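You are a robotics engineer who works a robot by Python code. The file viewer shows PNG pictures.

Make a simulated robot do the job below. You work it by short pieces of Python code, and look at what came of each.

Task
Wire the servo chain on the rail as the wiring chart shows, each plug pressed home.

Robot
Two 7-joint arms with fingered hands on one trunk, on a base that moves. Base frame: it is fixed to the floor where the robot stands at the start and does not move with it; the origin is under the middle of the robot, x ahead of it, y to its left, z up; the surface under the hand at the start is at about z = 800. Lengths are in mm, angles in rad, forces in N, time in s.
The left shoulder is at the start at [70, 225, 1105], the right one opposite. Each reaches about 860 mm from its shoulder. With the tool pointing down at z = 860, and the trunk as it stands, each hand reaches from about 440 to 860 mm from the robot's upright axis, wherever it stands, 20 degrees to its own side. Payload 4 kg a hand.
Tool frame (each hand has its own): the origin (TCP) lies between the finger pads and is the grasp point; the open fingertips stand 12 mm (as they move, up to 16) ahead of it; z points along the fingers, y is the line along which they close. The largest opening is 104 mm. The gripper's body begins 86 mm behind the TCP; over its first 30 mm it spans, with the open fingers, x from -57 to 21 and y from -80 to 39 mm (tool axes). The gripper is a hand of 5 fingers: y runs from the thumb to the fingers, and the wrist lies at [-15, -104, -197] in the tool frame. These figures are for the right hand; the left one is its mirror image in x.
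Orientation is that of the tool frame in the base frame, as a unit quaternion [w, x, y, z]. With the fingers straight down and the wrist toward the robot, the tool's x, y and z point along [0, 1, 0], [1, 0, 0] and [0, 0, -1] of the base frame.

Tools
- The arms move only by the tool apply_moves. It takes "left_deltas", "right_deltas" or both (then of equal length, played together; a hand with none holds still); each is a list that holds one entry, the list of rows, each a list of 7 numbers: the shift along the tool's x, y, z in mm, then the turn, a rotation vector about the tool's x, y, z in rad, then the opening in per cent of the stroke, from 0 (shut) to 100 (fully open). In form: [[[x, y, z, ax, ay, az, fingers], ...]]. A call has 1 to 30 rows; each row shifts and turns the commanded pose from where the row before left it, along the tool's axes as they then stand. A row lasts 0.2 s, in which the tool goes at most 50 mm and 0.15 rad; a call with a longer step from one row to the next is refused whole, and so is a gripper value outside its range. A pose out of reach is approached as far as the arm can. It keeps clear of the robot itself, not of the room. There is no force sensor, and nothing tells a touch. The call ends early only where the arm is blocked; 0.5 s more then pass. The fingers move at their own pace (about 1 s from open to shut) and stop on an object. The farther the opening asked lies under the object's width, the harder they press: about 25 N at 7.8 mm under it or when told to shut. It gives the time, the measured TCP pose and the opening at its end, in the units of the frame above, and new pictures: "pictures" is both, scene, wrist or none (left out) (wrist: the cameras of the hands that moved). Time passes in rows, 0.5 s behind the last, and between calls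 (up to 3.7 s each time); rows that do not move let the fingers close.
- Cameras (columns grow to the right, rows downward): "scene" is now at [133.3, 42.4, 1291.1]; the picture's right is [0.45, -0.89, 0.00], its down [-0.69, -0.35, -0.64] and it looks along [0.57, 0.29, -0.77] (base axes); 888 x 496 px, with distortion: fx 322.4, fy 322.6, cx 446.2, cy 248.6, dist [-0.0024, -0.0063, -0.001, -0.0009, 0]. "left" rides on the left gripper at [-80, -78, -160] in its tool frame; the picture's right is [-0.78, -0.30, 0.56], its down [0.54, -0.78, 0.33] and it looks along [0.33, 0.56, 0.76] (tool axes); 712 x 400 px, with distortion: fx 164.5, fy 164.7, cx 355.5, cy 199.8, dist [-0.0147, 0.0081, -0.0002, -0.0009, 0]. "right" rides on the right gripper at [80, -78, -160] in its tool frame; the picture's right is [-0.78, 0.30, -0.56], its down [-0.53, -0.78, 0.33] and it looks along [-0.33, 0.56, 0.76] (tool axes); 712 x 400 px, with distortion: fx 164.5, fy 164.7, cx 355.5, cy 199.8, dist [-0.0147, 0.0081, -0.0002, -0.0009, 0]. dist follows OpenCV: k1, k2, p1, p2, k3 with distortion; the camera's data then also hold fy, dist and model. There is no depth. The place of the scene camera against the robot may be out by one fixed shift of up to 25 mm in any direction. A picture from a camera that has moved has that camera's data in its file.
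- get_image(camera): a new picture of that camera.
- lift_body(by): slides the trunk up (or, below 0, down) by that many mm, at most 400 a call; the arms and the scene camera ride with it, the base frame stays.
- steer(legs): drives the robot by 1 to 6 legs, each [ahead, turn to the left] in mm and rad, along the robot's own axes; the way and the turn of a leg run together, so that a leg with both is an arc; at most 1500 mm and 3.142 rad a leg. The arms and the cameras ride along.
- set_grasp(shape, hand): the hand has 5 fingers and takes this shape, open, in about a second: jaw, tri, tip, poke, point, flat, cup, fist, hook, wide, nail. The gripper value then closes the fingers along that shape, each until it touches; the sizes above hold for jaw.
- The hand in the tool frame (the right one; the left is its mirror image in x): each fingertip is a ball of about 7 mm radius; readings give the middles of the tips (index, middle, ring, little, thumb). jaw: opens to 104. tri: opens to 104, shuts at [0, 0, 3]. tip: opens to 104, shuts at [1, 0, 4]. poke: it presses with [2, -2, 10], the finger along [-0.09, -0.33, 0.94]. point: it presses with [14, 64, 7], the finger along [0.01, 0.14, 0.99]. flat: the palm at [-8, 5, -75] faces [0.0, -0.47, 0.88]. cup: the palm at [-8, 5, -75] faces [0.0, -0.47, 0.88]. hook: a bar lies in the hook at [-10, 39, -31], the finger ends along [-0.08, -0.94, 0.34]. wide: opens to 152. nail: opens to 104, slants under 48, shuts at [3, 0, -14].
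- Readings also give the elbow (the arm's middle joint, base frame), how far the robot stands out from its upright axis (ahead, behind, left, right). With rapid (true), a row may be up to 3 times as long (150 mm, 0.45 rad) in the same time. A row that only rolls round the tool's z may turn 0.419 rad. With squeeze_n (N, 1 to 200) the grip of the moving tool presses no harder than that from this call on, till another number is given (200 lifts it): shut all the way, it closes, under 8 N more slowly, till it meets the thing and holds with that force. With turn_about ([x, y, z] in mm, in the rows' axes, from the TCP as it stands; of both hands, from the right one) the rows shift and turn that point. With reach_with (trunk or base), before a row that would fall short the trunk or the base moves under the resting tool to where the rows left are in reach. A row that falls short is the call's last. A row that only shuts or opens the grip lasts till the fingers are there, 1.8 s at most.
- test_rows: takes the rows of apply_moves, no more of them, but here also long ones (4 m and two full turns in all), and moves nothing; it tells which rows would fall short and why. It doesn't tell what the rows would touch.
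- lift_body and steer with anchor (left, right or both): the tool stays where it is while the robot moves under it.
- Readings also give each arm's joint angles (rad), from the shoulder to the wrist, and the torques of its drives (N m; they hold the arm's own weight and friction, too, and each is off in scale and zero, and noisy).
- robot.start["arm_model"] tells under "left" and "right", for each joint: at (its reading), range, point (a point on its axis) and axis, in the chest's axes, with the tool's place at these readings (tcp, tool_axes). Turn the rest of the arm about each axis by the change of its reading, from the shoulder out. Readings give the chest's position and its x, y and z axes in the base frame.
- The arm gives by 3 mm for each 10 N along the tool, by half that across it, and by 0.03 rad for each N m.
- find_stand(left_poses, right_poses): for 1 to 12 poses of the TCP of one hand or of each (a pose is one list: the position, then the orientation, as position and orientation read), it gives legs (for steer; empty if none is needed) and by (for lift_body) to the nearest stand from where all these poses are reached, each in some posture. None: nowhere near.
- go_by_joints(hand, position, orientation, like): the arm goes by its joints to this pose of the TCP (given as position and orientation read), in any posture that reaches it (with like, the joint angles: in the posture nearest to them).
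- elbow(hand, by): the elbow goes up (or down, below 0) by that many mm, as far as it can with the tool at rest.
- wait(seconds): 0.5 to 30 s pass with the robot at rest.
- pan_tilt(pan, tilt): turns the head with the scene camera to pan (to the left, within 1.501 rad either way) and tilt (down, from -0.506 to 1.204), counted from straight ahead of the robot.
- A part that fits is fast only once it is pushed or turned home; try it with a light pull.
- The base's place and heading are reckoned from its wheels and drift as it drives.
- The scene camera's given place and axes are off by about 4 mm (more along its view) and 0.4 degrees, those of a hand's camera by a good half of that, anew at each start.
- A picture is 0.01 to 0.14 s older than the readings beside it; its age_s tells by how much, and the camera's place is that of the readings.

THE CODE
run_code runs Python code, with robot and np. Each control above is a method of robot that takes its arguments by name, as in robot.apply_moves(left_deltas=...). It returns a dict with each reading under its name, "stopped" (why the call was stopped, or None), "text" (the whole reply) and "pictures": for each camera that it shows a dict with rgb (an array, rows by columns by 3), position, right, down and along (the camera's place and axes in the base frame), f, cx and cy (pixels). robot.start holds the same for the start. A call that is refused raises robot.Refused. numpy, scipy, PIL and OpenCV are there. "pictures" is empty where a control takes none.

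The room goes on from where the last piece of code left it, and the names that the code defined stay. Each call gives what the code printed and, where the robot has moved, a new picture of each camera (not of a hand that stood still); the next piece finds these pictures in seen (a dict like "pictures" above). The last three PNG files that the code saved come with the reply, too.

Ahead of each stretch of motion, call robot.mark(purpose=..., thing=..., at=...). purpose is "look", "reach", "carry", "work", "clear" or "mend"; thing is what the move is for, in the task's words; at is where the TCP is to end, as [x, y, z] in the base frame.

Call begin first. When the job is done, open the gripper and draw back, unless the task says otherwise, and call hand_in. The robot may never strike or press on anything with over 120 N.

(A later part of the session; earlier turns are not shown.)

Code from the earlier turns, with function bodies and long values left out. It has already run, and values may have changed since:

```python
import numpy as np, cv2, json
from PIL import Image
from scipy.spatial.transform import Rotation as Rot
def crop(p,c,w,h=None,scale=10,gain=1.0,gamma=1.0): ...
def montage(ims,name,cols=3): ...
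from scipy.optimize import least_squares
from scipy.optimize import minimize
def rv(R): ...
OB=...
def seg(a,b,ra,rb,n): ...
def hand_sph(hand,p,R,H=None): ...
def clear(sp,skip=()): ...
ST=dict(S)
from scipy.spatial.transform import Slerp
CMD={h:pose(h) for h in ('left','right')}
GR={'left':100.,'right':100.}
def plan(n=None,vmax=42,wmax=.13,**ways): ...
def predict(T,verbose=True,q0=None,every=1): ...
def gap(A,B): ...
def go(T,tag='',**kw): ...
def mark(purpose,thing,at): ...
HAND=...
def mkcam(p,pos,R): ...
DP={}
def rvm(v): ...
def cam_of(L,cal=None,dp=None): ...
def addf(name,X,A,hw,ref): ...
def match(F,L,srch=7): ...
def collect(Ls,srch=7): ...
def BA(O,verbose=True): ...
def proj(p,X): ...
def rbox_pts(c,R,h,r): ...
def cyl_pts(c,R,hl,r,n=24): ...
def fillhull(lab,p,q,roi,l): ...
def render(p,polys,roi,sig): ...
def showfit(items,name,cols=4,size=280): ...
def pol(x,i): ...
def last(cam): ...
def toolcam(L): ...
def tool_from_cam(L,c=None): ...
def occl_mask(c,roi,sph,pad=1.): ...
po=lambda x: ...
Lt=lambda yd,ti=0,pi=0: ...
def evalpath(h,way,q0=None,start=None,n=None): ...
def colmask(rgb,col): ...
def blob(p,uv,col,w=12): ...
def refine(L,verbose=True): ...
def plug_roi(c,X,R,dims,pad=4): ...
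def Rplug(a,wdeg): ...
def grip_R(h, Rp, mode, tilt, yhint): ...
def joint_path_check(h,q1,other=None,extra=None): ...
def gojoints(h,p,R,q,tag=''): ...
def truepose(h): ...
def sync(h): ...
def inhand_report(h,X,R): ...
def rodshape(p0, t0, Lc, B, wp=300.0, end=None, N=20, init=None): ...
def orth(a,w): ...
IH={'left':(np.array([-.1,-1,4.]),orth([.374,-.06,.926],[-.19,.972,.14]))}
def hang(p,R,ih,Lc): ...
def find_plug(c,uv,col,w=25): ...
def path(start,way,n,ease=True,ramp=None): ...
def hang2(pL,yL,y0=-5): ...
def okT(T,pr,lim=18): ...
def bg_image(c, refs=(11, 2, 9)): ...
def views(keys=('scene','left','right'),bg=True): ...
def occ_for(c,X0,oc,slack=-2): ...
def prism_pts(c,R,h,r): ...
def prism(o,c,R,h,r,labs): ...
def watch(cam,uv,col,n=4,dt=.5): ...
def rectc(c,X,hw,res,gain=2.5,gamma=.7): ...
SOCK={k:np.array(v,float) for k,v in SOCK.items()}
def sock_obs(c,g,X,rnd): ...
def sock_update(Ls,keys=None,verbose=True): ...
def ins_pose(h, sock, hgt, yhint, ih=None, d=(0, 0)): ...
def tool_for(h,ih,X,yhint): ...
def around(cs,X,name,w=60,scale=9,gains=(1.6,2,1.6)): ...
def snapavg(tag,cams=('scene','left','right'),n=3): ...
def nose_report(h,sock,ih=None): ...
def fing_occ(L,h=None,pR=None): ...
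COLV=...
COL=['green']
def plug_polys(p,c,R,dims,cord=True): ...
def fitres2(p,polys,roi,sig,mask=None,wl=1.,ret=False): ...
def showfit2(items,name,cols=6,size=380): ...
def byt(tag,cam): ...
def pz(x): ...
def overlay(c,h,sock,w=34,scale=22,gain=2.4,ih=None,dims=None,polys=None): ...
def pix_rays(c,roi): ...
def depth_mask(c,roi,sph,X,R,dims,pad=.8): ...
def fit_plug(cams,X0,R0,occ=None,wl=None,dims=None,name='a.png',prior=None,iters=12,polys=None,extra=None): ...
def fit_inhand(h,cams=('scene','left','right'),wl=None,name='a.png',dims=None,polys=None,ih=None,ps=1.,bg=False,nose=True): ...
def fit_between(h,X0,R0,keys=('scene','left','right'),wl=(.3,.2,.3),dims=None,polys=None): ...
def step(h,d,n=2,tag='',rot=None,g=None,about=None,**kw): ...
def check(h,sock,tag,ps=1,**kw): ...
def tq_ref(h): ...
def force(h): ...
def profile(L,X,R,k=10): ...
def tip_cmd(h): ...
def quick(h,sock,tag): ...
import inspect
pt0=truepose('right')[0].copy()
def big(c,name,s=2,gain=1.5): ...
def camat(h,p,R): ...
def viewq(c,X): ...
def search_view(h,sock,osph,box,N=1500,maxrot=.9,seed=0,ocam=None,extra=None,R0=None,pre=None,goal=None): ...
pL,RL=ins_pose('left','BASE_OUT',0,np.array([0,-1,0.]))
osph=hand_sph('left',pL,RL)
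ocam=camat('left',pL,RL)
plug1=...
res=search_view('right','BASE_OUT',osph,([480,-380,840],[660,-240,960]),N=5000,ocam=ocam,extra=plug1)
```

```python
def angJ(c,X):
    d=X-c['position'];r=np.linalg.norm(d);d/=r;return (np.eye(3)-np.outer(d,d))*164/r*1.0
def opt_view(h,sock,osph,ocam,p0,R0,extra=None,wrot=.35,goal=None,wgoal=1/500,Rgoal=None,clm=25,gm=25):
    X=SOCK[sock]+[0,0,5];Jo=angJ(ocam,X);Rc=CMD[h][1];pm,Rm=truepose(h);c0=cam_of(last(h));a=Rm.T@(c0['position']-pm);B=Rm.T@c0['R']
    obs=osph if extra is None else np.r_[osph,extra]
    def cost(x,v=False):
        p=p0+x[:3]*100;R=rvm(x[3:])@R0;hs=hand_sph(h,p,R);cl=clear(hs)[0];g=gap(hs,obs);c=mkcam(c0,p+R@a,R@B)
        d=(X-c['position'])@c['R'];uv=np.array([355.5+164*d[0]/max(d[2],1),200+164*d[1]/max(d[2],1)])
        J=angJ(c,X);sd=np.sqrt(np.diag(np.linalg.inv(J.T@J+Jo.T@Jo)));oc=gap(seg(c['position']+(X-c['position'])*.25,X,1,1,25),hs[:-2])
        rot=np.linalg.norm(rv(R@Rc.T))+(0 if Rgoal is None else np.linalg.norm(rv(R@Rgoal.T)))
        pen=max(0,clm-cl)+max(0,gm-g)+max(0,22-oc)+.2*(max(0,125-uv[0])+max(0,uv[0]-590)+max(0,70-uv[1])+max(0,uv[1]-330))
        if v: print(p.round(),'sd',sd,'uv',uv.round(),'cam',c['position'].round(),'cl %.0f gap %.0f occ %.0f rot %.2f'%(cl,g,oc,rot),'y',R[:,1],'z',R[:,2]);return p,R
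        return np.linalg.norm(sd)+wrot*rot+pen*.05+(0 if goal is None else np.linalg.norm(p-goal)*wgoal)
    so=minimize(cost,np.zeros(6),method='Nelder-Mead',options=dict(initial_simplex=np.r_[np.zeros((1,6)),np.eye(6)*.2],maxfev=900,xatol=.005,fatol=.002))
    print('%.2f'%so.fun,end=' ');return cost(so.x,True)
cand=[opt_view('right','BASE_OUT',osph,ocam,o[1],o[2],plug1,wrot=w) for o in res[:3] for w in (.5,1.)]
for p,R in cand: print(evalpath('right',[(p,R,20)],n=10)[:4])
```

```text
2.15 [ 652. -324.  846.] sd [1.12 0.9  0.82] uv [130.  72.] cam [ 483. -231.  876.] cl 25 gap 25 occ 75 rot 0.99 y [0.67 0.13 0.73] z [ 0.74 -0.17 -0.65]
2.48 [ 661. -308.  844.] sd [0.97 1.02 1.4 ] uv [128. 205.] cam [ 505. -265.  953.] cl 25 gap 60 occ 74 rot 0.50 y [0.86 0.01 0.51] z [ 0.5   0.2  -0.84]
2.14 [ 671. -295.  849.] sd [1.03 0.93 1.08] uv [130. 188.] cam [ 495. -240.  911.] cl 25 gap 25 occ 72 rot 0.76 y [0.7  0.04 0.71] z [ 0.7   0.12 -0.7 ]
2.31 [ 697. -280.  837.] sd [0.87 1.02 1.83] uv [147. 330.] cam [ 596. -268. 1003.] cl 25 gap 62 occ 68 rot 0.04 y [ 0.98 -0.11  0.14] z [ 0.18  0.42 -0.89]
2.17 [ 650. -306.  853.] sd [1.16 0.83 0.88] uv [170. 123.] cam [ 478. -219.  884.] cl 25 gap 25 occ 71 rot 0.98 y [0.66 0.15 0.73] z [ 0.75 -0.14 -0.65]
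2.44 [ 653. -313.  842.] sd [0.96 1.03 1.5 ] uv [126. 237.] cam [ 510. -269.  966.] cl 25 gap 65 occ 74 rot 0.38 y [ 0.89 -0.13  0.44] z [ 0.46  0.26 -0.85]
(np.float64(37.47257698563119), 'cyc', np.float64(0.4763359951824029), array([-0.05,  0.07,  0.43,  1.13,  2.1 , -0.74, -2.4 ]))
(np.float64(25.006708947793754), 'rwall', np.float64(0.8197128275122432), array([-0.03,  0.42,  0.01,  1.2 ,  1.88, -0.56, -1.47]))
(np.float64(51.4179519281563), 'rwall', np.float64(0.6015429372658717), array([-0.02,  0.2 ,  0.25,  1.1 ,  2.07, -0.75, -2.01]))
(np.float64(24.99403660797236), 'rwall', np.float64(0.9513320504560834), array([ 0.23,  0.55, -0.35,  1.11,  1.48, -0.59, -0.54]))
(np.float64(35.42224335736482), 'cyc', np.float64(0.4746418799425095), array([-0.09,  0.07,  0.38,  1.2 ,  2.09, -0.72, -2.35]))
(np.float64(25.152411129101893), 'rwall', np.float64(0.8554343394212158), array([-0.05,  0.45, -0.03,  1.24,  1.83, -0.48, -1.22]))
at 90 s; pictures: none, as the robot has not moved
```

```python
RV=Slerp([0,1],Rot.from_matrix([cand[2][1],cand[4][1]]))(.35).as_matrix();pV=np.array([658,-306,858.])
p0,R0=CMD['right']
wayR=[(p0+[0,0,-2]-R0[:,2]*30+[0,-12,0],R0,22),(np.array([620,-295,880.]),Slerp([0,1],Rot.from_matrix([R0,RV]))(.45).as_matrix(),22),(pV,RV,22)]
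pH,RH=ins_pose('left','BASE_OUT',16,np.array([0,-1,0.]))
pl,Rl=CMD['left']
wayL=[((pl+pH)/2+[0,0,6],Slerp([0,1],Rot.from_matrix([Rl,RH]))(.5).as_matrix(),0),(pH,RH,0)]
sav=(CMD['right'],GR['right'])
CMD['right']=(p0+[0,0,-2],R0);GR['right']=22
T=plan(right=wayR,left=wayL);pr=predict(T);ok=okT(T,pr)
CMD['right'],GR['right']=sav
print(ok,camat('right',pV,RV)['position'])
if ok:
    mark('clear','green plug in SHOULDER IN',pV)
    step('right',[0,0,-2],2,'rel',g=22)
    mark('carry','green plug to BASE OUT',pH)
    go(T,'hoverBO')
    d=check('left','BASE_OUT','hoverBO',ps=2)
    big(last('right')['p'],'b.png')
```

```text
r 0 [ 580. -243.  868.] ok elb [ 160. -319. 1141.] arm 54 rwall hand 54 rwall -0.19 0.76 -0.27 1.61 1.41 -0.50 -0.28
r 1 [ 580. -262.  879.] ok elb [ 154. -325. 1148.] arm 39 rwall hand 39 rwall -0.21 0.79 -0.23 1.62 1.47 -0.49 -0.36
r 2 [ 592. -279.  880.] ok elb [ 153. -315. 1140.] arm 34 rwall hand 34 rwall -0.22 0.75 -0.19 1.58 1.56 -0.43 -0.57
r 3 [ 611. -291.  880.] ok elb [ 158. -298. 1125.] arm 33 rwall hand 33 rwall -0.20 0.67 -0.14 1.53 1.66 -0.40 -0.81
r 4 [ 625. -297.  880.] ok elb [ 163. -270. 1105.] arm 37 rwall hand 38 rwall -0.20 0.56 -0.05 1.49 1.77 -0.41 -1.10
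r 5 [ 636. -301.  876.] ok elb [ 173. -235. 1085.] arm 42 rwall hand 42 rwall -0.18 0.43 0.06 1.42 1.87 -0.47 -1.42
r 6 [ 647. -304.  869.] ok elb [ 192. -200. 1069.] arm 47 rwall hand 47 rwall -0.14 0.30 0.17 1.33 1.96 -0.57 -1.73
r 7 [ 654. -306.  862.] ok elb [ 212. -178. 1061.] arm 51 rwall hand 52 rwall -0.09 0.21 0.26 1.23 2.03 -0.67 -1.97
r 8 [ 658. -306.  858.] ok elb [ 222. -170. 1059.] arm 54 rwall hand 54 rwall -0.07 0.18 0.30 1.18 2.06 -0.73 -2.08
l 0 [594. -96. 895.] ok elb [ 569.  330. 1134.] arm 93 cyc hand 37 chart 0.69 0.23 -1.37 1.47 0.80 -0.75 0.34
l 1 [ 593. -104.  895.] ok elb [ 574.  321. 1138.] arm 98 cyc hand 37 chart 0.71 0.21 -1.39 1.42 0.89 -0.73 0.26
l 2 [ 592. -113.  894.] ok elb [ 578.  308. 1143.] arm 101 chart hand 36 chart 0.74 0.17 -1.40 1.36 1.00 -0.71 0.15
l 3 [ 591. -123.  893.] ok elb [ 581.  295. 1147.] arm 92 chart hand 36 chart 0.76 0.14 -1.41 1.29 1.11 -0.71 0.03
l 4 [ 590. -133.  891.] ok elb [ 581.  280. 1150.] arm 83 chart hand 38 chart 0.78 0.09 -1.41 1.21 1.22 -0.71 -0.10
l 5 [ 589. -142.  888.] ok elb [ 579.  264. 1152.] arm 74 chart hand 40 chart 0.78 0.04 -1.40 1.12 1.33 -0.73 -0.24
l 6 [ 589. -152.  883.] ok elb [ 575.  246. 1153.] arm 64 chart hand 40 chart 0.78 -0.01 -1.38 1.01 1.43 -0.76 -0.39
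l 7 [ 588. -160.  879.] ok elb [ 569.  229. 1154.] arm 55 chart hand 38 chart 0.78 -0.07 -1.36 0.91 1.49 -0.79 -0.51
l 8 [ 588. -164.  877.] ok elb [ 566.  220. 1155.] arm 51 chart hand 36 chart 0.78 -0.10 -1.35 0.85 1.52 -0.81 -0.57
hand-hand [109, 115, 120, 122, 116, 105, 93, 83, 78]
min clearance 33 rwall
['every row is in reach']
True [ 482.72 -239.16  910.2 ]
step right [ 0.  0. -2.] read err [-0.28 -2.63  1.59] open 14.2 tq [4.68, 8.45, 4.97, 5.71, -0.01, 0.49, -0.13]
right err [-0.95 -1.26  2.  ] deg [ 0.29 -0.23  0.09]
left err [ 1.59  0.98 -0.75] deg [-0.03 -0.4   0.17]
t 93.1 chest [ 227.44  128.17 1383.6 ] head -14.3
right p [ 657.05 -307.26  860.  ] open 21.7 elbow [ 223.15 -167.34 1058.4 ] q -0.06 0.17 0.32 1.17 2.05 -0.74 -2.08 arm 54 rwall hand 52 rwall
left p [ 589.13 -162.66  876.1 ] open 10.5 elbow [ 570.62  218.71 1161.7 ] q 0.81 -0.09 -1.40 0.85 1.57 -0.78 -0.57 arm 53 chart hand 35 chart
plug [584.93, -162.58, 871.45] axis [-0.057, -0.043, -0.997] width [0.041, -0.998, 0.041] sd [0.11, 0.1, 0.06] [0.4, 0.3, 0.2] rms 4.05
plug in tool [-1.42, -0.22, 6.77] pinch mid [-1.   -1.05  2.5 ] pinch in plug frame [-3.89, -0.78, -1.83] axis in tool [0.333, 0.011, 0.943] width in tool [-0.0, 1.0, -0.012]
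nose-socket [0.0, 0.03, 16.69] tilt u,v deg [-3.3, -2.5] yaw 2.3
true-cmd [1.34 1.16 0.28]
at 93 s; pictures: scene, right, left, a.png, c.png, b.png
```

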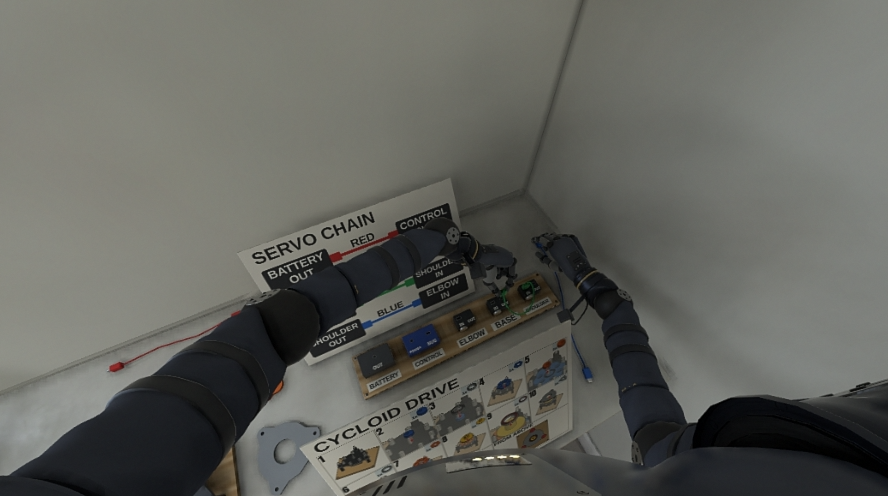

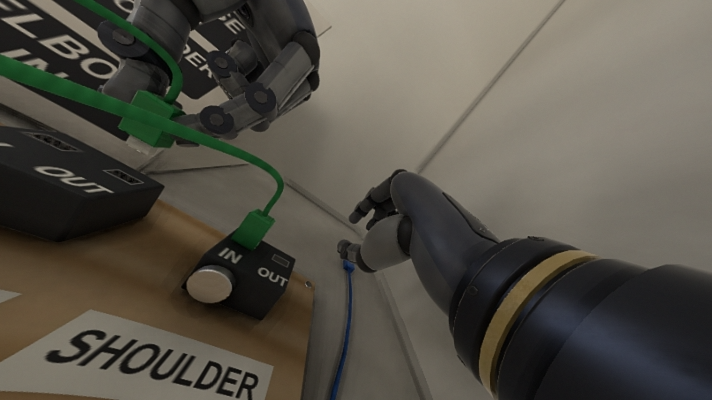

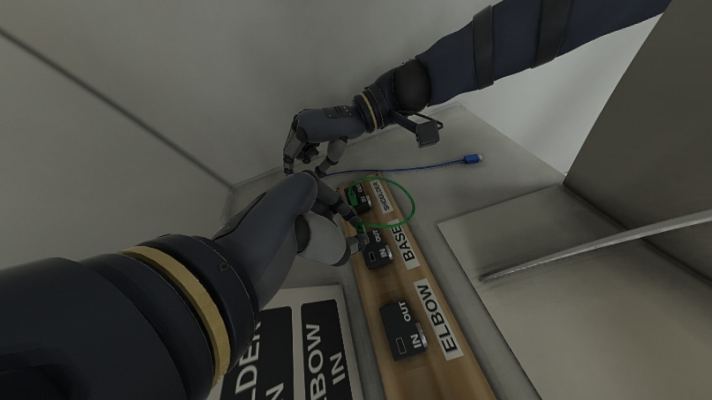

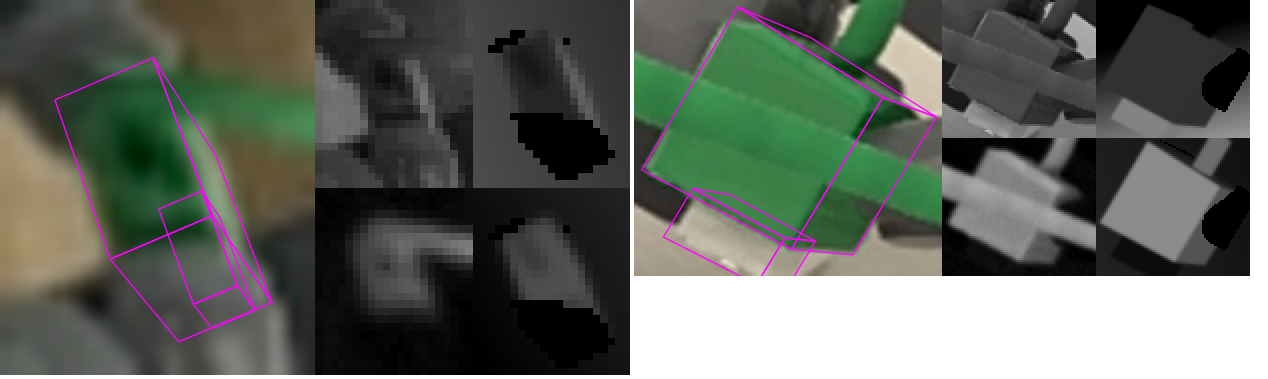

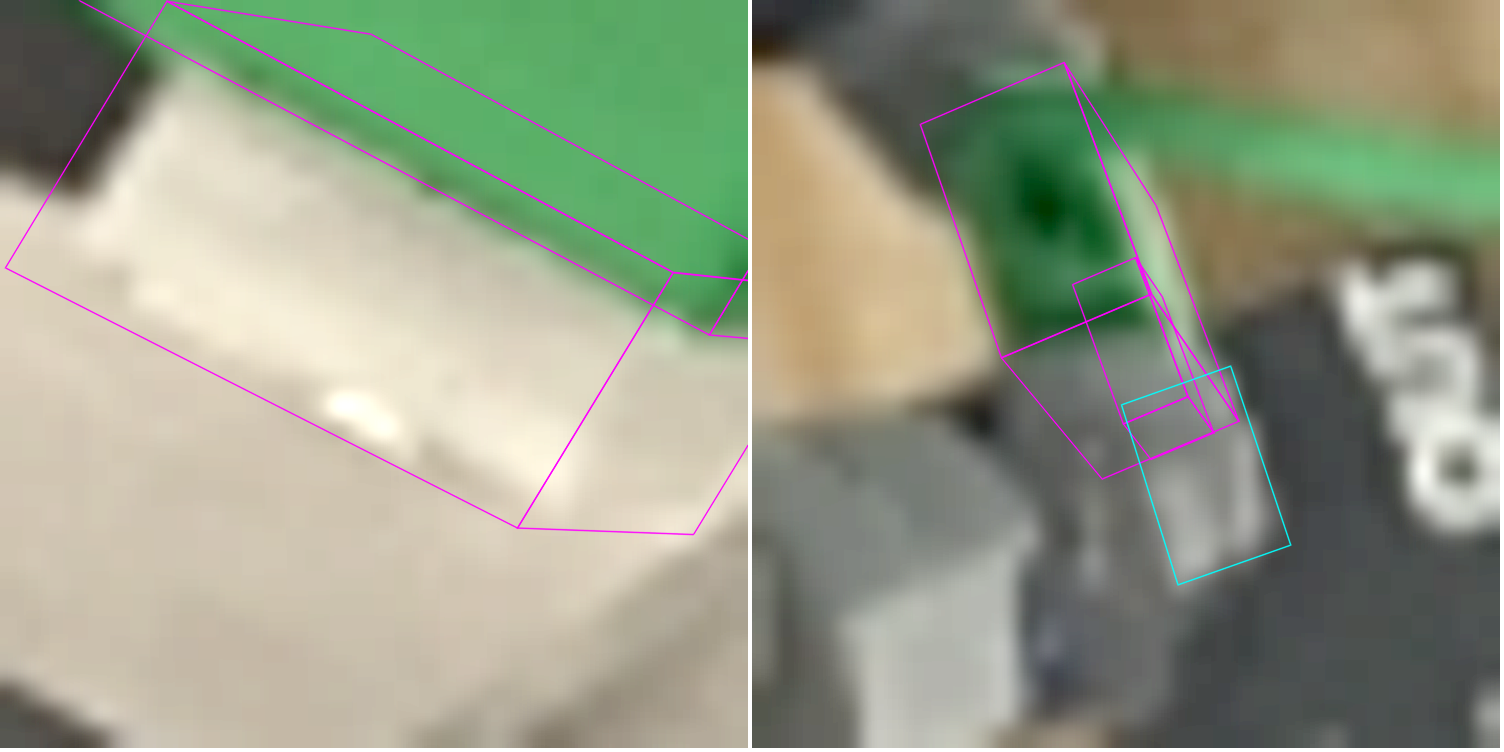

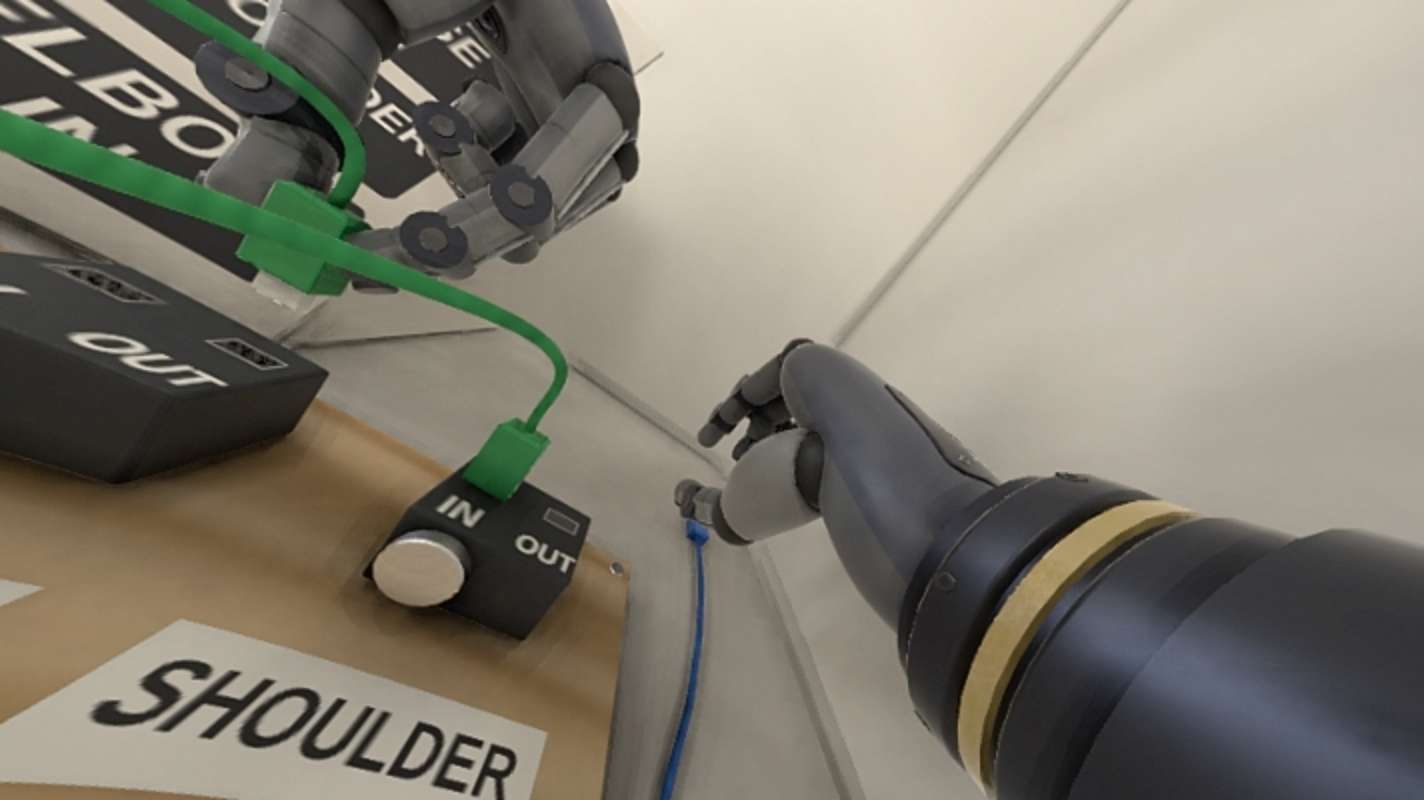

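```python
snapavg('hoverBO2',('right','left'),n=6);c=refine(last('right'));cl_=refine(last('left'))
ims=[crop(c,(148,128),84,84,scale=9,gain=2.2,gamma=.8)[0],crop(c,(254,232),56,56,scale=13,gain=2.2,gamma=.8)[0]]
montage(ims,'a.png',2)
ims=[crop(c,(52,143),64,40,scale=12,gain=3,gamma=.8)[0],crop(c,(123,177),48,30,scale=16,gain=3,gamma=.8)[0],crop(c,(280,261),32,20,scale=24,gain=3,gamma=.8)[0]]
montage(ims,'b.png',2)
for s_ in ('BASE_IN','BASE_OUT','SH_IN','SH_OUT'): print(s_,proj(c,SOCK[s_]))
```

```text
refine right 1 med 0.01 [0.57 0.94 0.65] [0.02, -0.03, 0.02]
refine left 8 med 0.04 [-0.19 -0.97  0.52] [-0.14, 0.03, -0.07]
BASE_IN [ 52.33 142.04]
BASE_OUT [122.14 176.18]
SH_IN [243.95 240.97]
SH_OUT [279.23 260.13]
at 93 s; pictures: a.png, b.png
```

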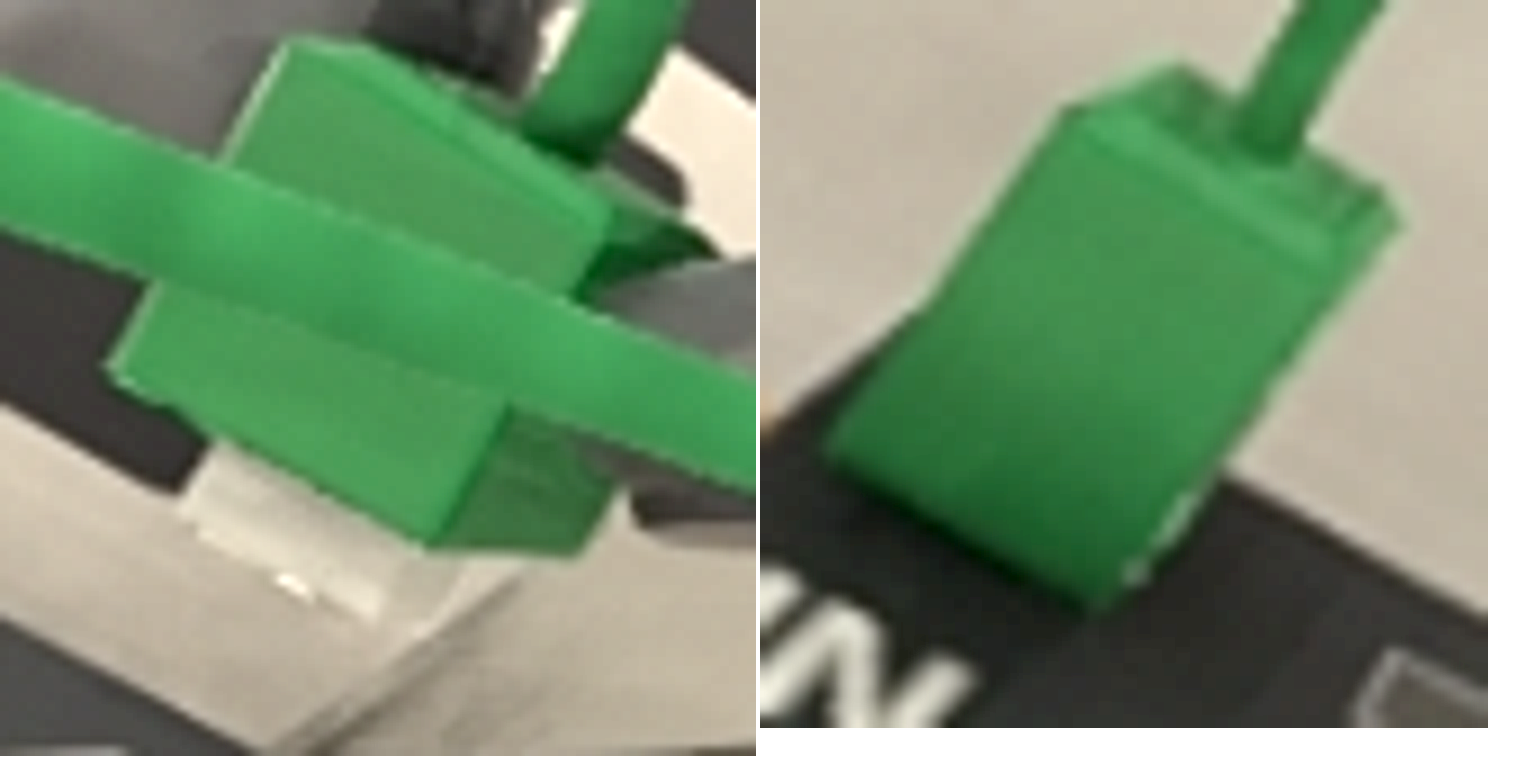

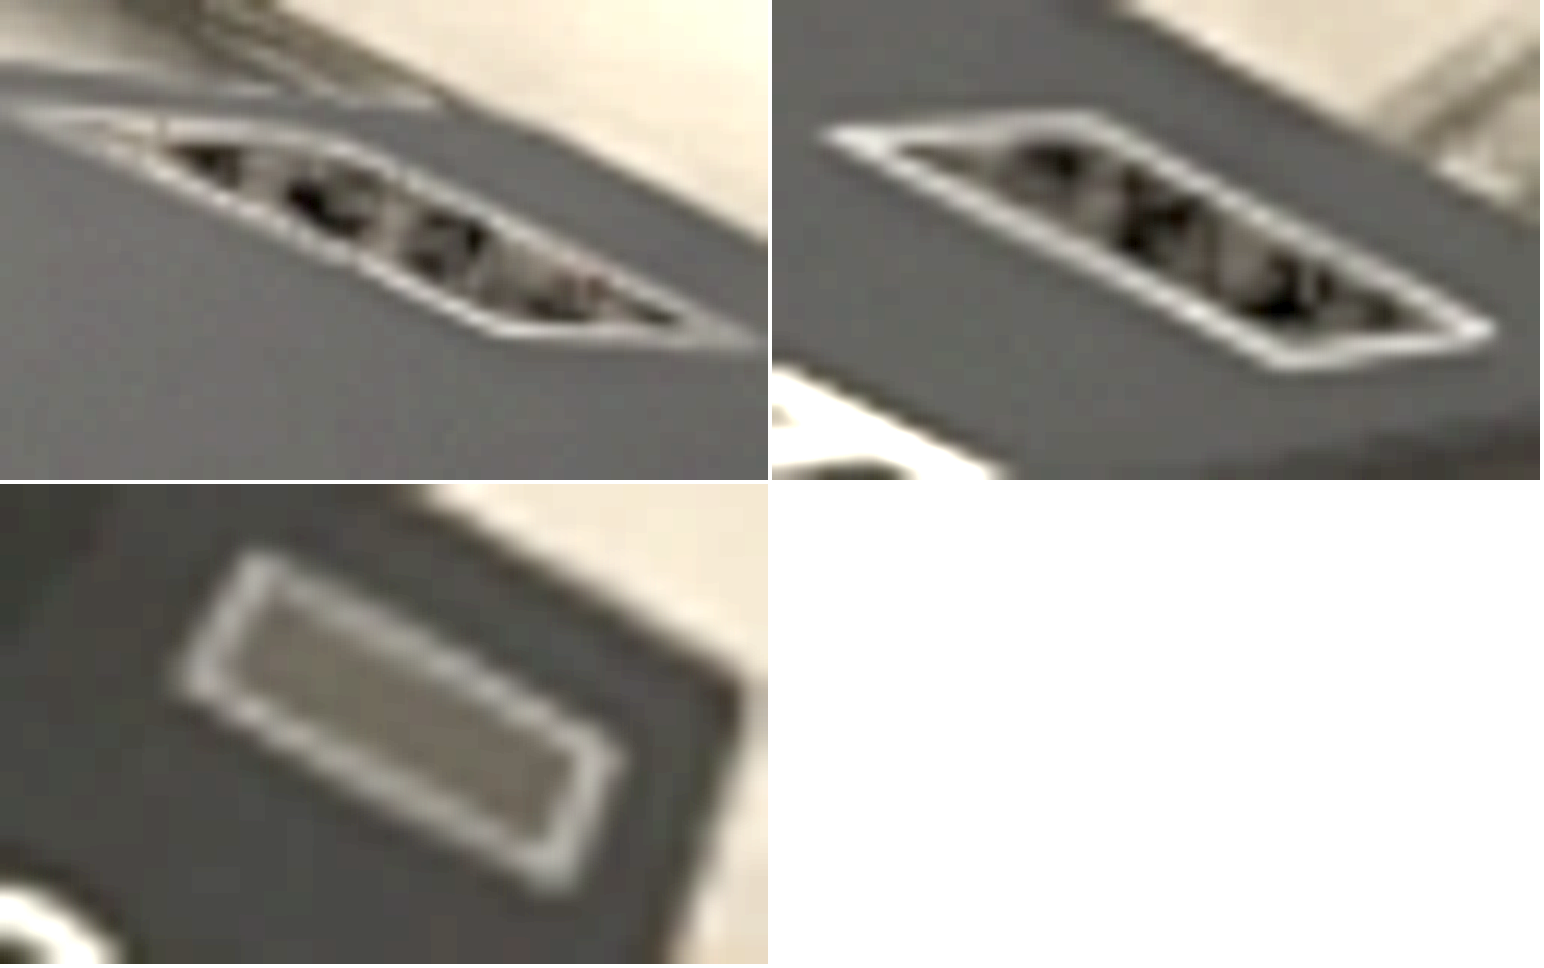

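```python
from scipy.ndimage import map_coordinates,gaussian_filter1d
def lin(c):
    if 'lin' not in c: c['lin']=(c['rgb']/255.)**1.0*255
    return c['lin']
def prof(c,uv,n,srch,ds=.2,tw=(-.7,0,.7)):
    s_=np.arange(-srch-1.4,srch+1.41,ds);t=np.array([-n[1],n[0]]);P=uv+s_[None,:,None]*n+np.array(tw)[:,None,None]*t
    if 'spl' not in c:
        from scipy.ndimage import spline_filter
        c['spl']=[spline_filter(c['rgb'][...,k].astype(float),3) for k in range(3)]
    return s_,np.stack([map_coordinates(c['spl'][k],[P[...,1],P[...,0]],order=3,prefilter=False,mode='nearest').mean(0) for k in range(3)],1)
def edge_obs(c,A,B,kind,srch=2.,sp=1.5,lo=.15,hi=.85,keep=None,col=None,thr=2.):
    a,b=proj(c,np.array([A,B]));N=max(2,int(np.linalg.norm(b-a)*(hi-lo)/sp));out=[]
    for t in np.linspace(lo,hi,N):
        X=A+(B-A)*t;uv,u2=proj(c,np.array([X,X+(B-A)*.01]));d=(u2-uv)/np.linalg.norm(u2-uv);n=np.array([d[1],-d[0]])
        if not(4<uv[0]<c['rgb'].shape[1]-4 and 4<uv[1]<c['rgb'].shape[0]-4): continue
        if keep is not None and not keep(uv,X): continue
        s_,I=prof(c,uv,n,srch)
        if kind=='ridge': g=-gaussian_filter1d(I.mean(1),3,order=2)*25
        else:
            G=gaussian_filter1d(I,2,axis=0,order=1)*5
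            g=np.abs(G@COLV[col or COL[0]])/np.linalg.norm(COLV[col or COL[0]]) if kind=='col' else np.abs(G.mean(1)) if kind=='lum' else np.linalg.norm(G,axis=1)/1.7
        w=g*np.exp(-(s_/srch)**2/2)*(np.abs(s_)<=srch);pk=[i for i in range(1,len(g)-1) if g[i]>=g[i-1] and g[i]>g[i+1] and w[i]>0]
        if not pk: continue
        i=max(pk,key=lambda i:w[i])
        if g[i]<thr: continue
        ds=.2*.5*(g[i-1]-g[i+1])/(g[i-1]-2*g[i]+g[i+1]);out.append((t,uv+n*(s_[i]+ds),n,g[i]))
    return out
RIM=[3.1,5.9]
def rim_edges(S_,ab=None):
    a,b=ab if ab is not None else RIM;q=S_+np.array([[a,b,0],[a,-b,0],[-a,-b,0],[-a,b,0]]);return [(q[i],q[(i+1)%4]) for i in range(4)]
def eres(c,E,O):
    return np.concatenate([((proj(c,np.array([e[0]+(e[1]-e[0])*o[0] for o in ob])).reshape(-1,2)-np.array([o[1] for o in ob]))*np.array([o[2] for o in ob])).sum(1) if ob else np.zeros(0) for e,ob in zip(E,O)])
def draw_edges(c,E,O,ctr,w,h=None,scale=10,gain=2.2):
    im,o=crop(c,ctr,w,h or w,scale=scale,gain=gain,gamma=.8);f=lambda uv:tuple(((np.array(uv)-o+.5)*scale*16).astype(int).tolist())
    for e in E: cv2.line(im,f(proj(c,e[0])),f(proj(c,e[1])),(255,0,255),1,cv2.LINE_AA,4)
    for ob in O:
        for q in ob: cv2.circle(im,f(q[1]),30,(0,255,255),-1,cv2.LINE_AA,4)
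    return im
LR=last('right');ks=['BASE_IN','BASE_OUT','SH_OUT'];x=np.r_[0,0,0,0,0,0,RIM,np.zeros(6)]
sig=np.r_[.8,.8,.8,.002,.002,.002,5,5,[.25]*6];x0=x.copy()
def mk(x): return cam_of(LR,None,x[:6]),[e for i,k in enumerate(ks) for e in rim_edges(SOCK[k]+np.r_[x[8+2*i:10+2*i],0],x[6:8])]
for sr in (3,2,1.2):
    c,E=mk(x);O=[edge_obs(c,*e,'ridge',sr) for e in E]
    so=least_squares(lambda x:np.r_[eres(*mk(x),O)/.3,(x-x0)/sig],x,x_scale=sig,loss='soft_l1');x=so.x
    print(x,np.median(np.abs(eres(*mk(x),O))))
c,E=mk(x);montage([draw_edges(c,E,O,proj(c,SOCK[k]),w,w*2//3,scale=740//w) for k,w in zip(ks,(74,52,36))],'a.png',2)
```

```text
[ 0.42  0.02  0.35 -0.   -0.    0.    2.7   6.93  0.03  0.21 -0.04 -0.31 -0.04  0.03] 0.10175146701615298
[ 0.5  -0.08  0.26  0.   -0.   -0.    2.7   7.16  0.07  0.19  0.   -0.22 -0.12  0.02] 0.08555180173556234
[ 0.5  -0.08  0.26  0.   -0.   -0.    2.71  7.17  0.06  0.2   0.01 -0.23 -0.13  0.02] 0.08329917899751774
at 93 s; pictures: a.png
```

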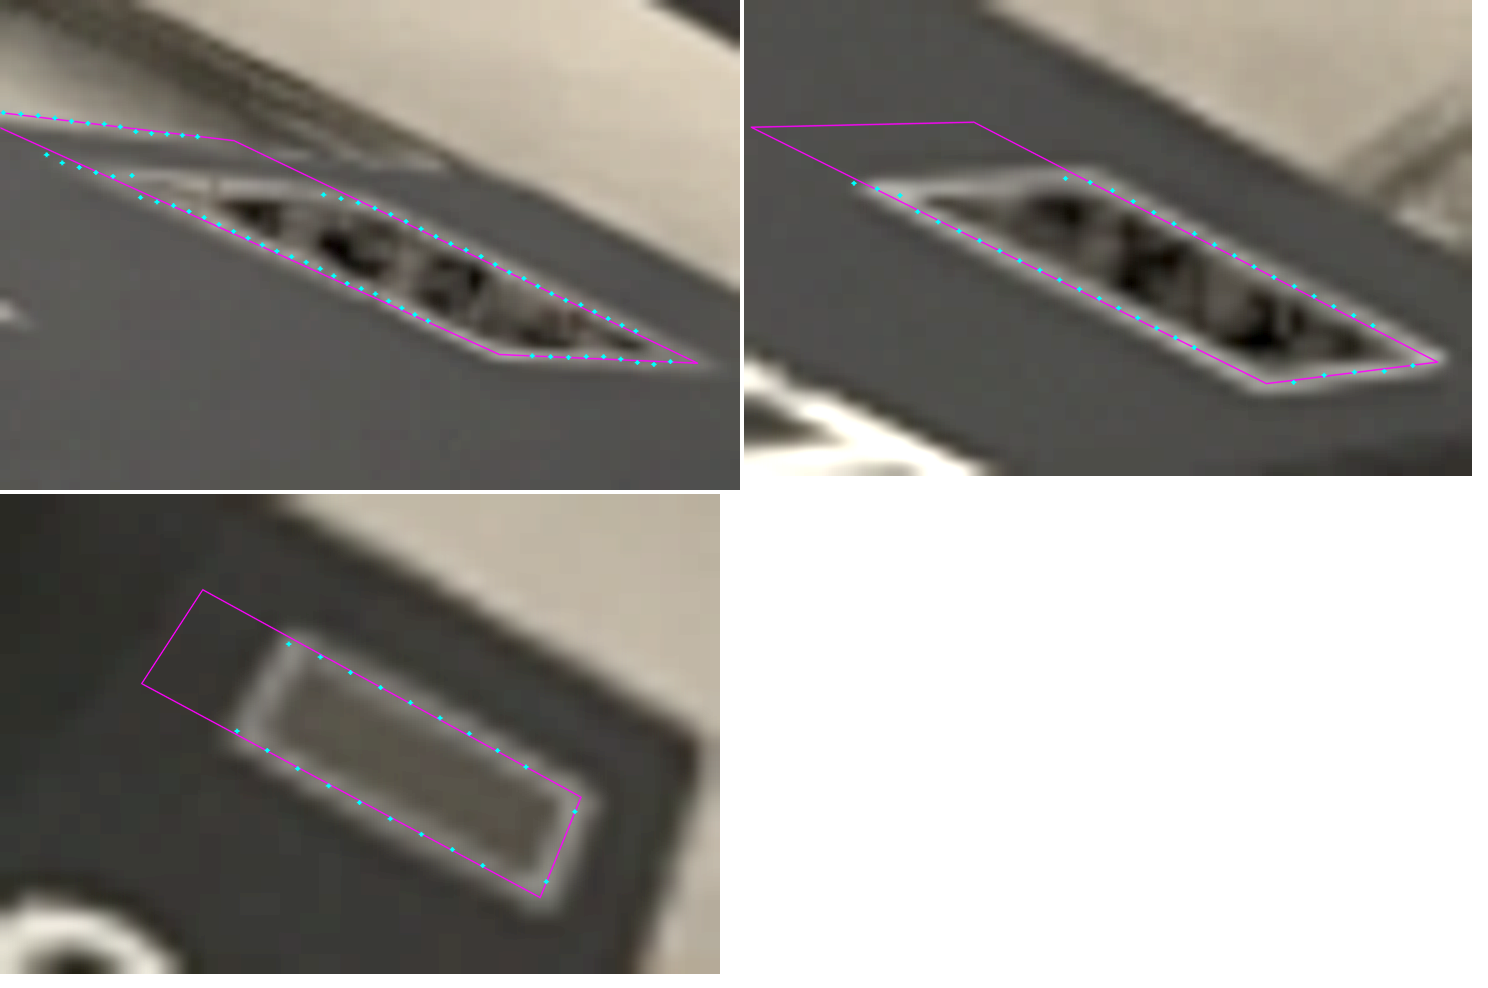

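```python
x=np.r_[.5,1.4,.3,0,0,0,2.7,5.5,np.zeros(6)];x0=np.r_[np.zeros(6),2.7,5.5,np.zeros(6)]
for sr in (2,1.5,1.2):
    c,E=mk(x);O=[edge_obs(c,*e,'ridge',sr) for e in E]
    so=least_squares(lambda x:np.r_[eres(*mk(x),O)/.3,(x-x0)/sig],x,x_scale=sig,loss='soft_l1');x=so.x
    print(x,np.degrees(x[3:6]),np.median(np.abs(eres(*mk(x),O))))
c,E=mk(x);montage([draw_edges(c,E,O,proj(c,SOCK[k]),w,w*2//3,scale=740//w) for k,w in zip(ks,(74,52,36))],'a.png',2)
```

```text
[ 0.53  1.56  0.3   0.   -0.    0.    2.72  5.45  0.03  0.18 -0.02 -0.23 -0.06 -0.05] [ 0.   -0.02  0.01] 0.07265112453017428
[ 0.54  1.56  0.29  0.   -0.    0.    2.72  5.45  0.03  0.17 -0.02 -0.21 -0.06 -0.05] [ 0.   -0.02  0.01] 0.07200168816505835
[ 0.53  1.56  0.29  0.   -0.    0.    2.72  5.45  0.03  0.17 -0.02 -0.21 -0.06 -0.05] [ 0.   -0.02  0.01] 0.07343565294466078
at 93 s; pictures: a.png
```

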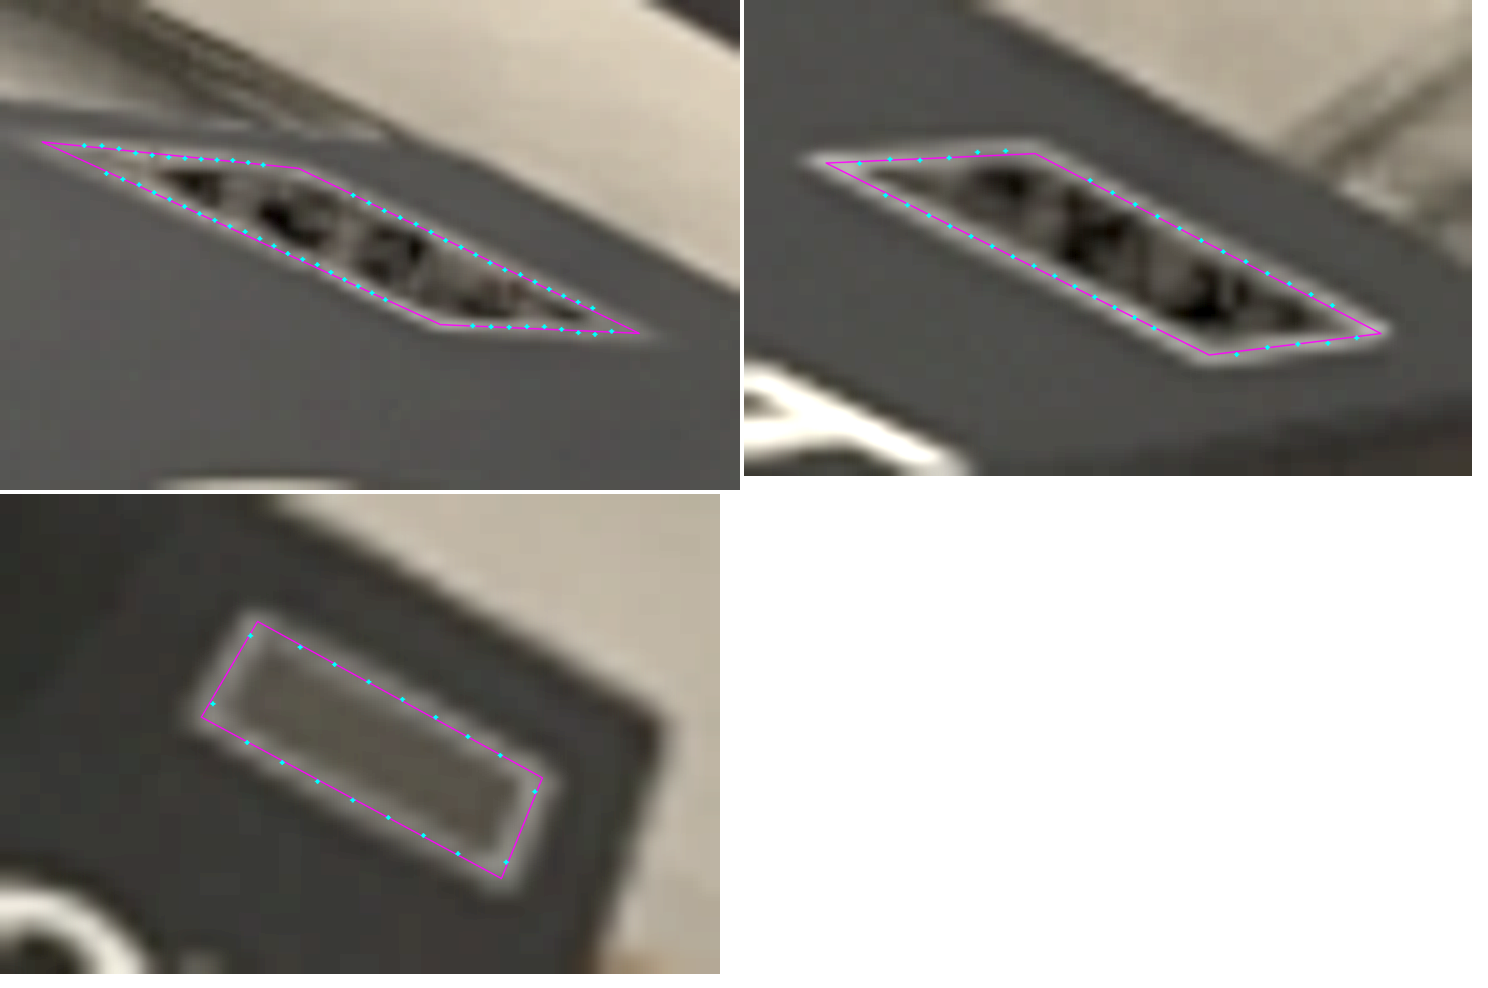

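```python
RIM=[2.72,5.45];DP[LR['n']]=x[:6].copy()
for i,k in enumerate(ks): SOCK[k]=SOCK[k]+np.r_[x[8+2*i:10+2*i],0]
SOCK['SH_IN']=SOCK['SH_OUT']+[0,25,0]
PD=np.array([14,8,20.,9.4,4,6.5])  # width, thickness, length to chamfer, nose width, nose thickness, nose length
def plug_edges(X,R,D=None):
    W,T_,Lb,nw,nt,nl=PD if D is None else D;E=[];sg=[(1,1),(1,-1),(-1,-1),(-1,1)]
    for part,(w,t,s0,s1) in (('b',(W/2,T_/2,11-Lb,11)),('n',(nw/2,nt/2,11,11+nl))):
        for i,(a,b) in enumerate(sg):
            a2,b2=sg[(i+1)%4];nf=np.array([0,(a+a2)/2,(b+b2)/2])
            E.append((X+R@[s0,a*w,b*t],X+R@[s1,a*w,b*t],part+'L',[R@[0,a,0],R@[0,0,b]]))
            E.append((X+R@[s1,a*w,b*t],X+R@[s1,a2*w,b2*t],part+'F',[R@nf,R@[1,0,0]]))
            if part=='b': E.append((X+R@[s0,a*w,b*t],X+R@[s0,a2*w,b2*t],'bT',[R@nf,R@(nf+[-1,0,0])]))
    return E
def hidden_by_box(o,P,X,R,h,cen=0):
    ol=(o-X)@R-[cen,0,0];d=(P-o)@R;t1=(-h-ol)/d;t2=(h-ol)/d;a=np.minimum(t1,t2).max();b=np.maximum(t1,t2).min();return a<b and a<.999
def plug_obs(c,X,R,srch,D=None,occ=None,keep=None,kinds=('bL','bF','bT','nL','nF'),zmin=None,sp=1.5):
    D=PD if D is None else D;o=c['position'];O=[]
    for A,B,lab,ns in plug_edges(X,R,D):
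        v=o-(A+B)/2;v/=np.linalg.norm(v);f=[n@v/np.linalg.norm(n) for n in ns]
        if lab not in kinds or max(f)<.03 or (0<min(f)<.12 and lab!='bT' and False): O.append([]);continue
        sil=min(f)<0
        def kp(uv,P):
            if zmin is not None and P[2]<zmin: return False
            if lab[0]=='n' and hidden_by_box(o,P,X,R,np.array([11.3,D[0]/2+.3,D[1]/2+.3])): return False
            if occ is not None and gap(seg(o+(P-o)*.5,P,0,0,120),occ)<0: return False
            return keep is None or keep(uv)
        kind='col' if (sil and lab[0]=='b') else 'lum' if lab[0]=='n' else 'any'
        O.append(edge_obs(c,A,B,kind,srch,sp=sp,keep=kp,thr=2.5 if kind=='col' else 1.2))
    return O
cR_=cam_of(LR)
def dline(uv,a,b): a=np.array(a,float);d=np.array(b,float)-a;d/=np.linalg.norm(d);return abs((uv-a)@[d[1],-d[0]])
keep2=lambda uv:dline(uv,(106,103.5),(189,133.5))>8.5
pt,Rt=truepose('left');X2=pt+Rt@IH['left'][0]+[.5,.8,0];R2=Rt@IH['left'][1];X1=SOCK['SH_IN']+[0,0,11];R1=orth([0,0,-1],[0,1,0])
E1=plug_edges(X1,R1);E2=plug_edges(X2,R2);ocL=fing_occ(last('left'),'left',(pt,Rt))
O1=plug_obs(cR_,X1,R1,2.5,kinds=('bL','bF','bT'));O2=plug_obs(cR_,X2,R2,3,keep=keep2,occ=ocL)
vis=lambda E,O:[e for e,o in zip(E,O) if o]
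montage([draw_edges(cR_,vis(E2,O2),O2,(148,128),84,scale=9),draw_edges(cR_,vis(E1,O1),O1,(254,232),56,scale=13)],'a.png',2)
```

```text
at 93 s; pictures: a.png
```

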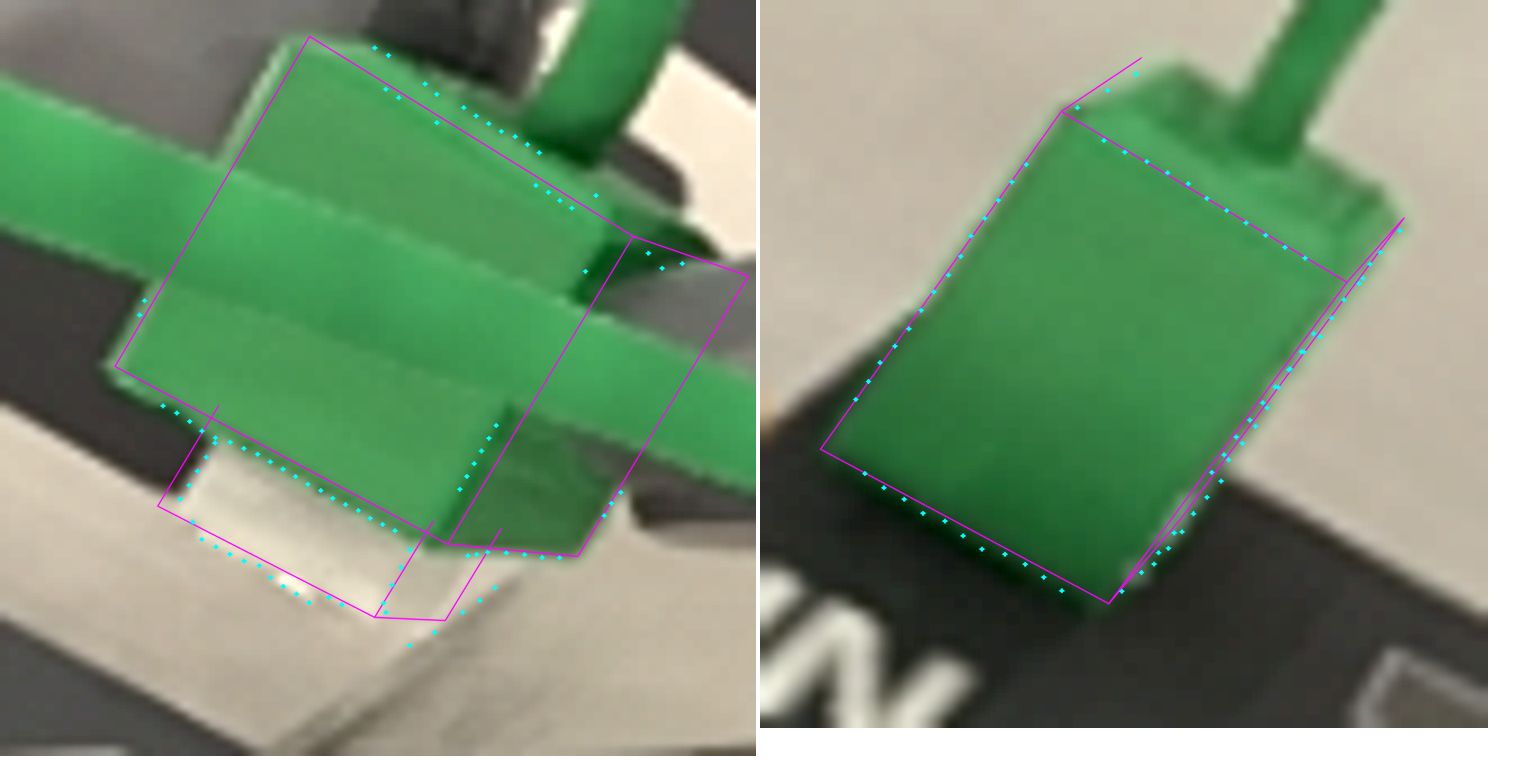

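```python
def plug_obs(c,X,R,srch,D=None,occ=None,keep=None,kinds=('bL','bF','bT','nL','nF'),zmin=None,sp=1.5,silk='any'):
    D=PD if D is None else D;o=c['position'];O=[]
    if occ is not None: occ=occ-[0,0,0,.8]
    for A,B,lab,ns in plug_edges(X,R,D):
        v=o-(A+B)/2;v/=np.linalg.norm(v);f=[n@v/np.linalg.norm(n) for n in ns]
        if lab not in kinds or max(f)<.03 or (lab=='bT' and f[0]<.1) or (0<min(f)<.15 and lab[1]=='L'): O.append([]);continue
        sil=min(f)<0
        def kp(uv,P):
            if zmin is not None and P[2]<zmin: return False
            if lab[0]=='n' and hidden_by_box(o,P,X,R,np.array([11.3,D[0]/2+.3,D[1]/2+.3])): return False
            if occ is not None and gap(seg(o+(P-o)*.5,P-(P-o)/np.linalg.norm(P-o)*2.5,0,0,120),occ)<0: return False
            return keep is None or keep(uv)
        kind=silk if (sil and lab[0]=='b') else 'lum' if lab[0]=='n' else 'any'
        O.append(edge_obs(c,A,B,kind,srch*(.6 if lab=='bT' else 1),sp=sp,keep=kp,thr=2.5 if sil and lab[0]=='b' else 1.2,lo=.1,hi=.9))
    return O
X20=X2+[0,.5,-.4];R20=R2
y=np.r_[np.zeros(12),14,8.6,20,9,4,6.5];y0=y.copy();sg_=np.r_[1,1,1,.1,.1,.1,.15,.15,.3,.02,.02,.04,[1.5]*6]
def mk2(y): return (X20+y[:3],rvm(y[3:6])@R20),(X1+y[6:9],rvm(y[9:12])@R1),y[12:]
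for sr in (2.5,2,1.5,1.2,1.):
    P2,P1,D=mk2(y);O2=plug_obs(cR_,*P2,sr,D,keep=keep2,occ=ocL);O1=plug_obs(cR_,*P1,sr,D,kinds=('bL','bF','bT'))
    def f(y):
        P2,P1,D=mk2(y);return np.r_[eres(cR_,plug_edges(*P2,D),O2)/.35,eres(cR_,plug_edges(*P1,D),O1)/.35,(y-y0)/sg_]
    so=least_squares(f,y,x_scale=sg_,loss='cauchy');y=so.x
P2,P1,D=mk2(y);sd=np.sqrt(np.diag(np.linalg.inv(so.jac.T@so.jac)))
def prep(X,R,sock,nl=None):
    nl=PD[5] if nl is None else nl;w=R[:,1]*np.sign(R[1,1]);tip=X+R[:,0]*(11+nl)
    print('tip-socket',np.round(tip-SOCK[sock],2).tolist(),'shoulder gap %.2f'%((X+R[:,0]*11)-SOCK[sock])[2],'tilt u,v deg',np.round(np.degrees(R[:2,0]),1).tolist(),'yaw %.1f'%np.degrees(np.arctan2(-w[0],w[1])));return tip-SOCK[sock]
print('dims',D,sd[12:]);prep(*P2,'BASE_OUT',D[5]);print(sd[:3],np.degrees(sd[3:6]));prep(*P1,'SH_IN',D[5])
montage([draw_edges(cR_,vis(plug_edges(*P2,D),O2),O2,(148,128),84,scale=9),draw_edges(cR_,vis(plug_edges(*P1,D),O1),O1,(254,232),56,scale=13)],'a.png',2)
```

```text
dims [13.86  8.89 20.57  9.61  4.29  6.24] [0.14 0.22 0.18 0.14 0.18 0.13]
tip-socket [1.11, 1.4, 16.83] shoulder gap 23.06 tilt u,v deg [-1.1, -2.1] yaw 1.1
[0.71 0.53 0.35] [0.58 0.69 0.73]
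tip-socket [0.48, -0.14, -6.29] shoulder gap -0.06 tilt u,v deg [1.6, -0.2] yaw -1.0
at 93 s; pictures: a.png
```

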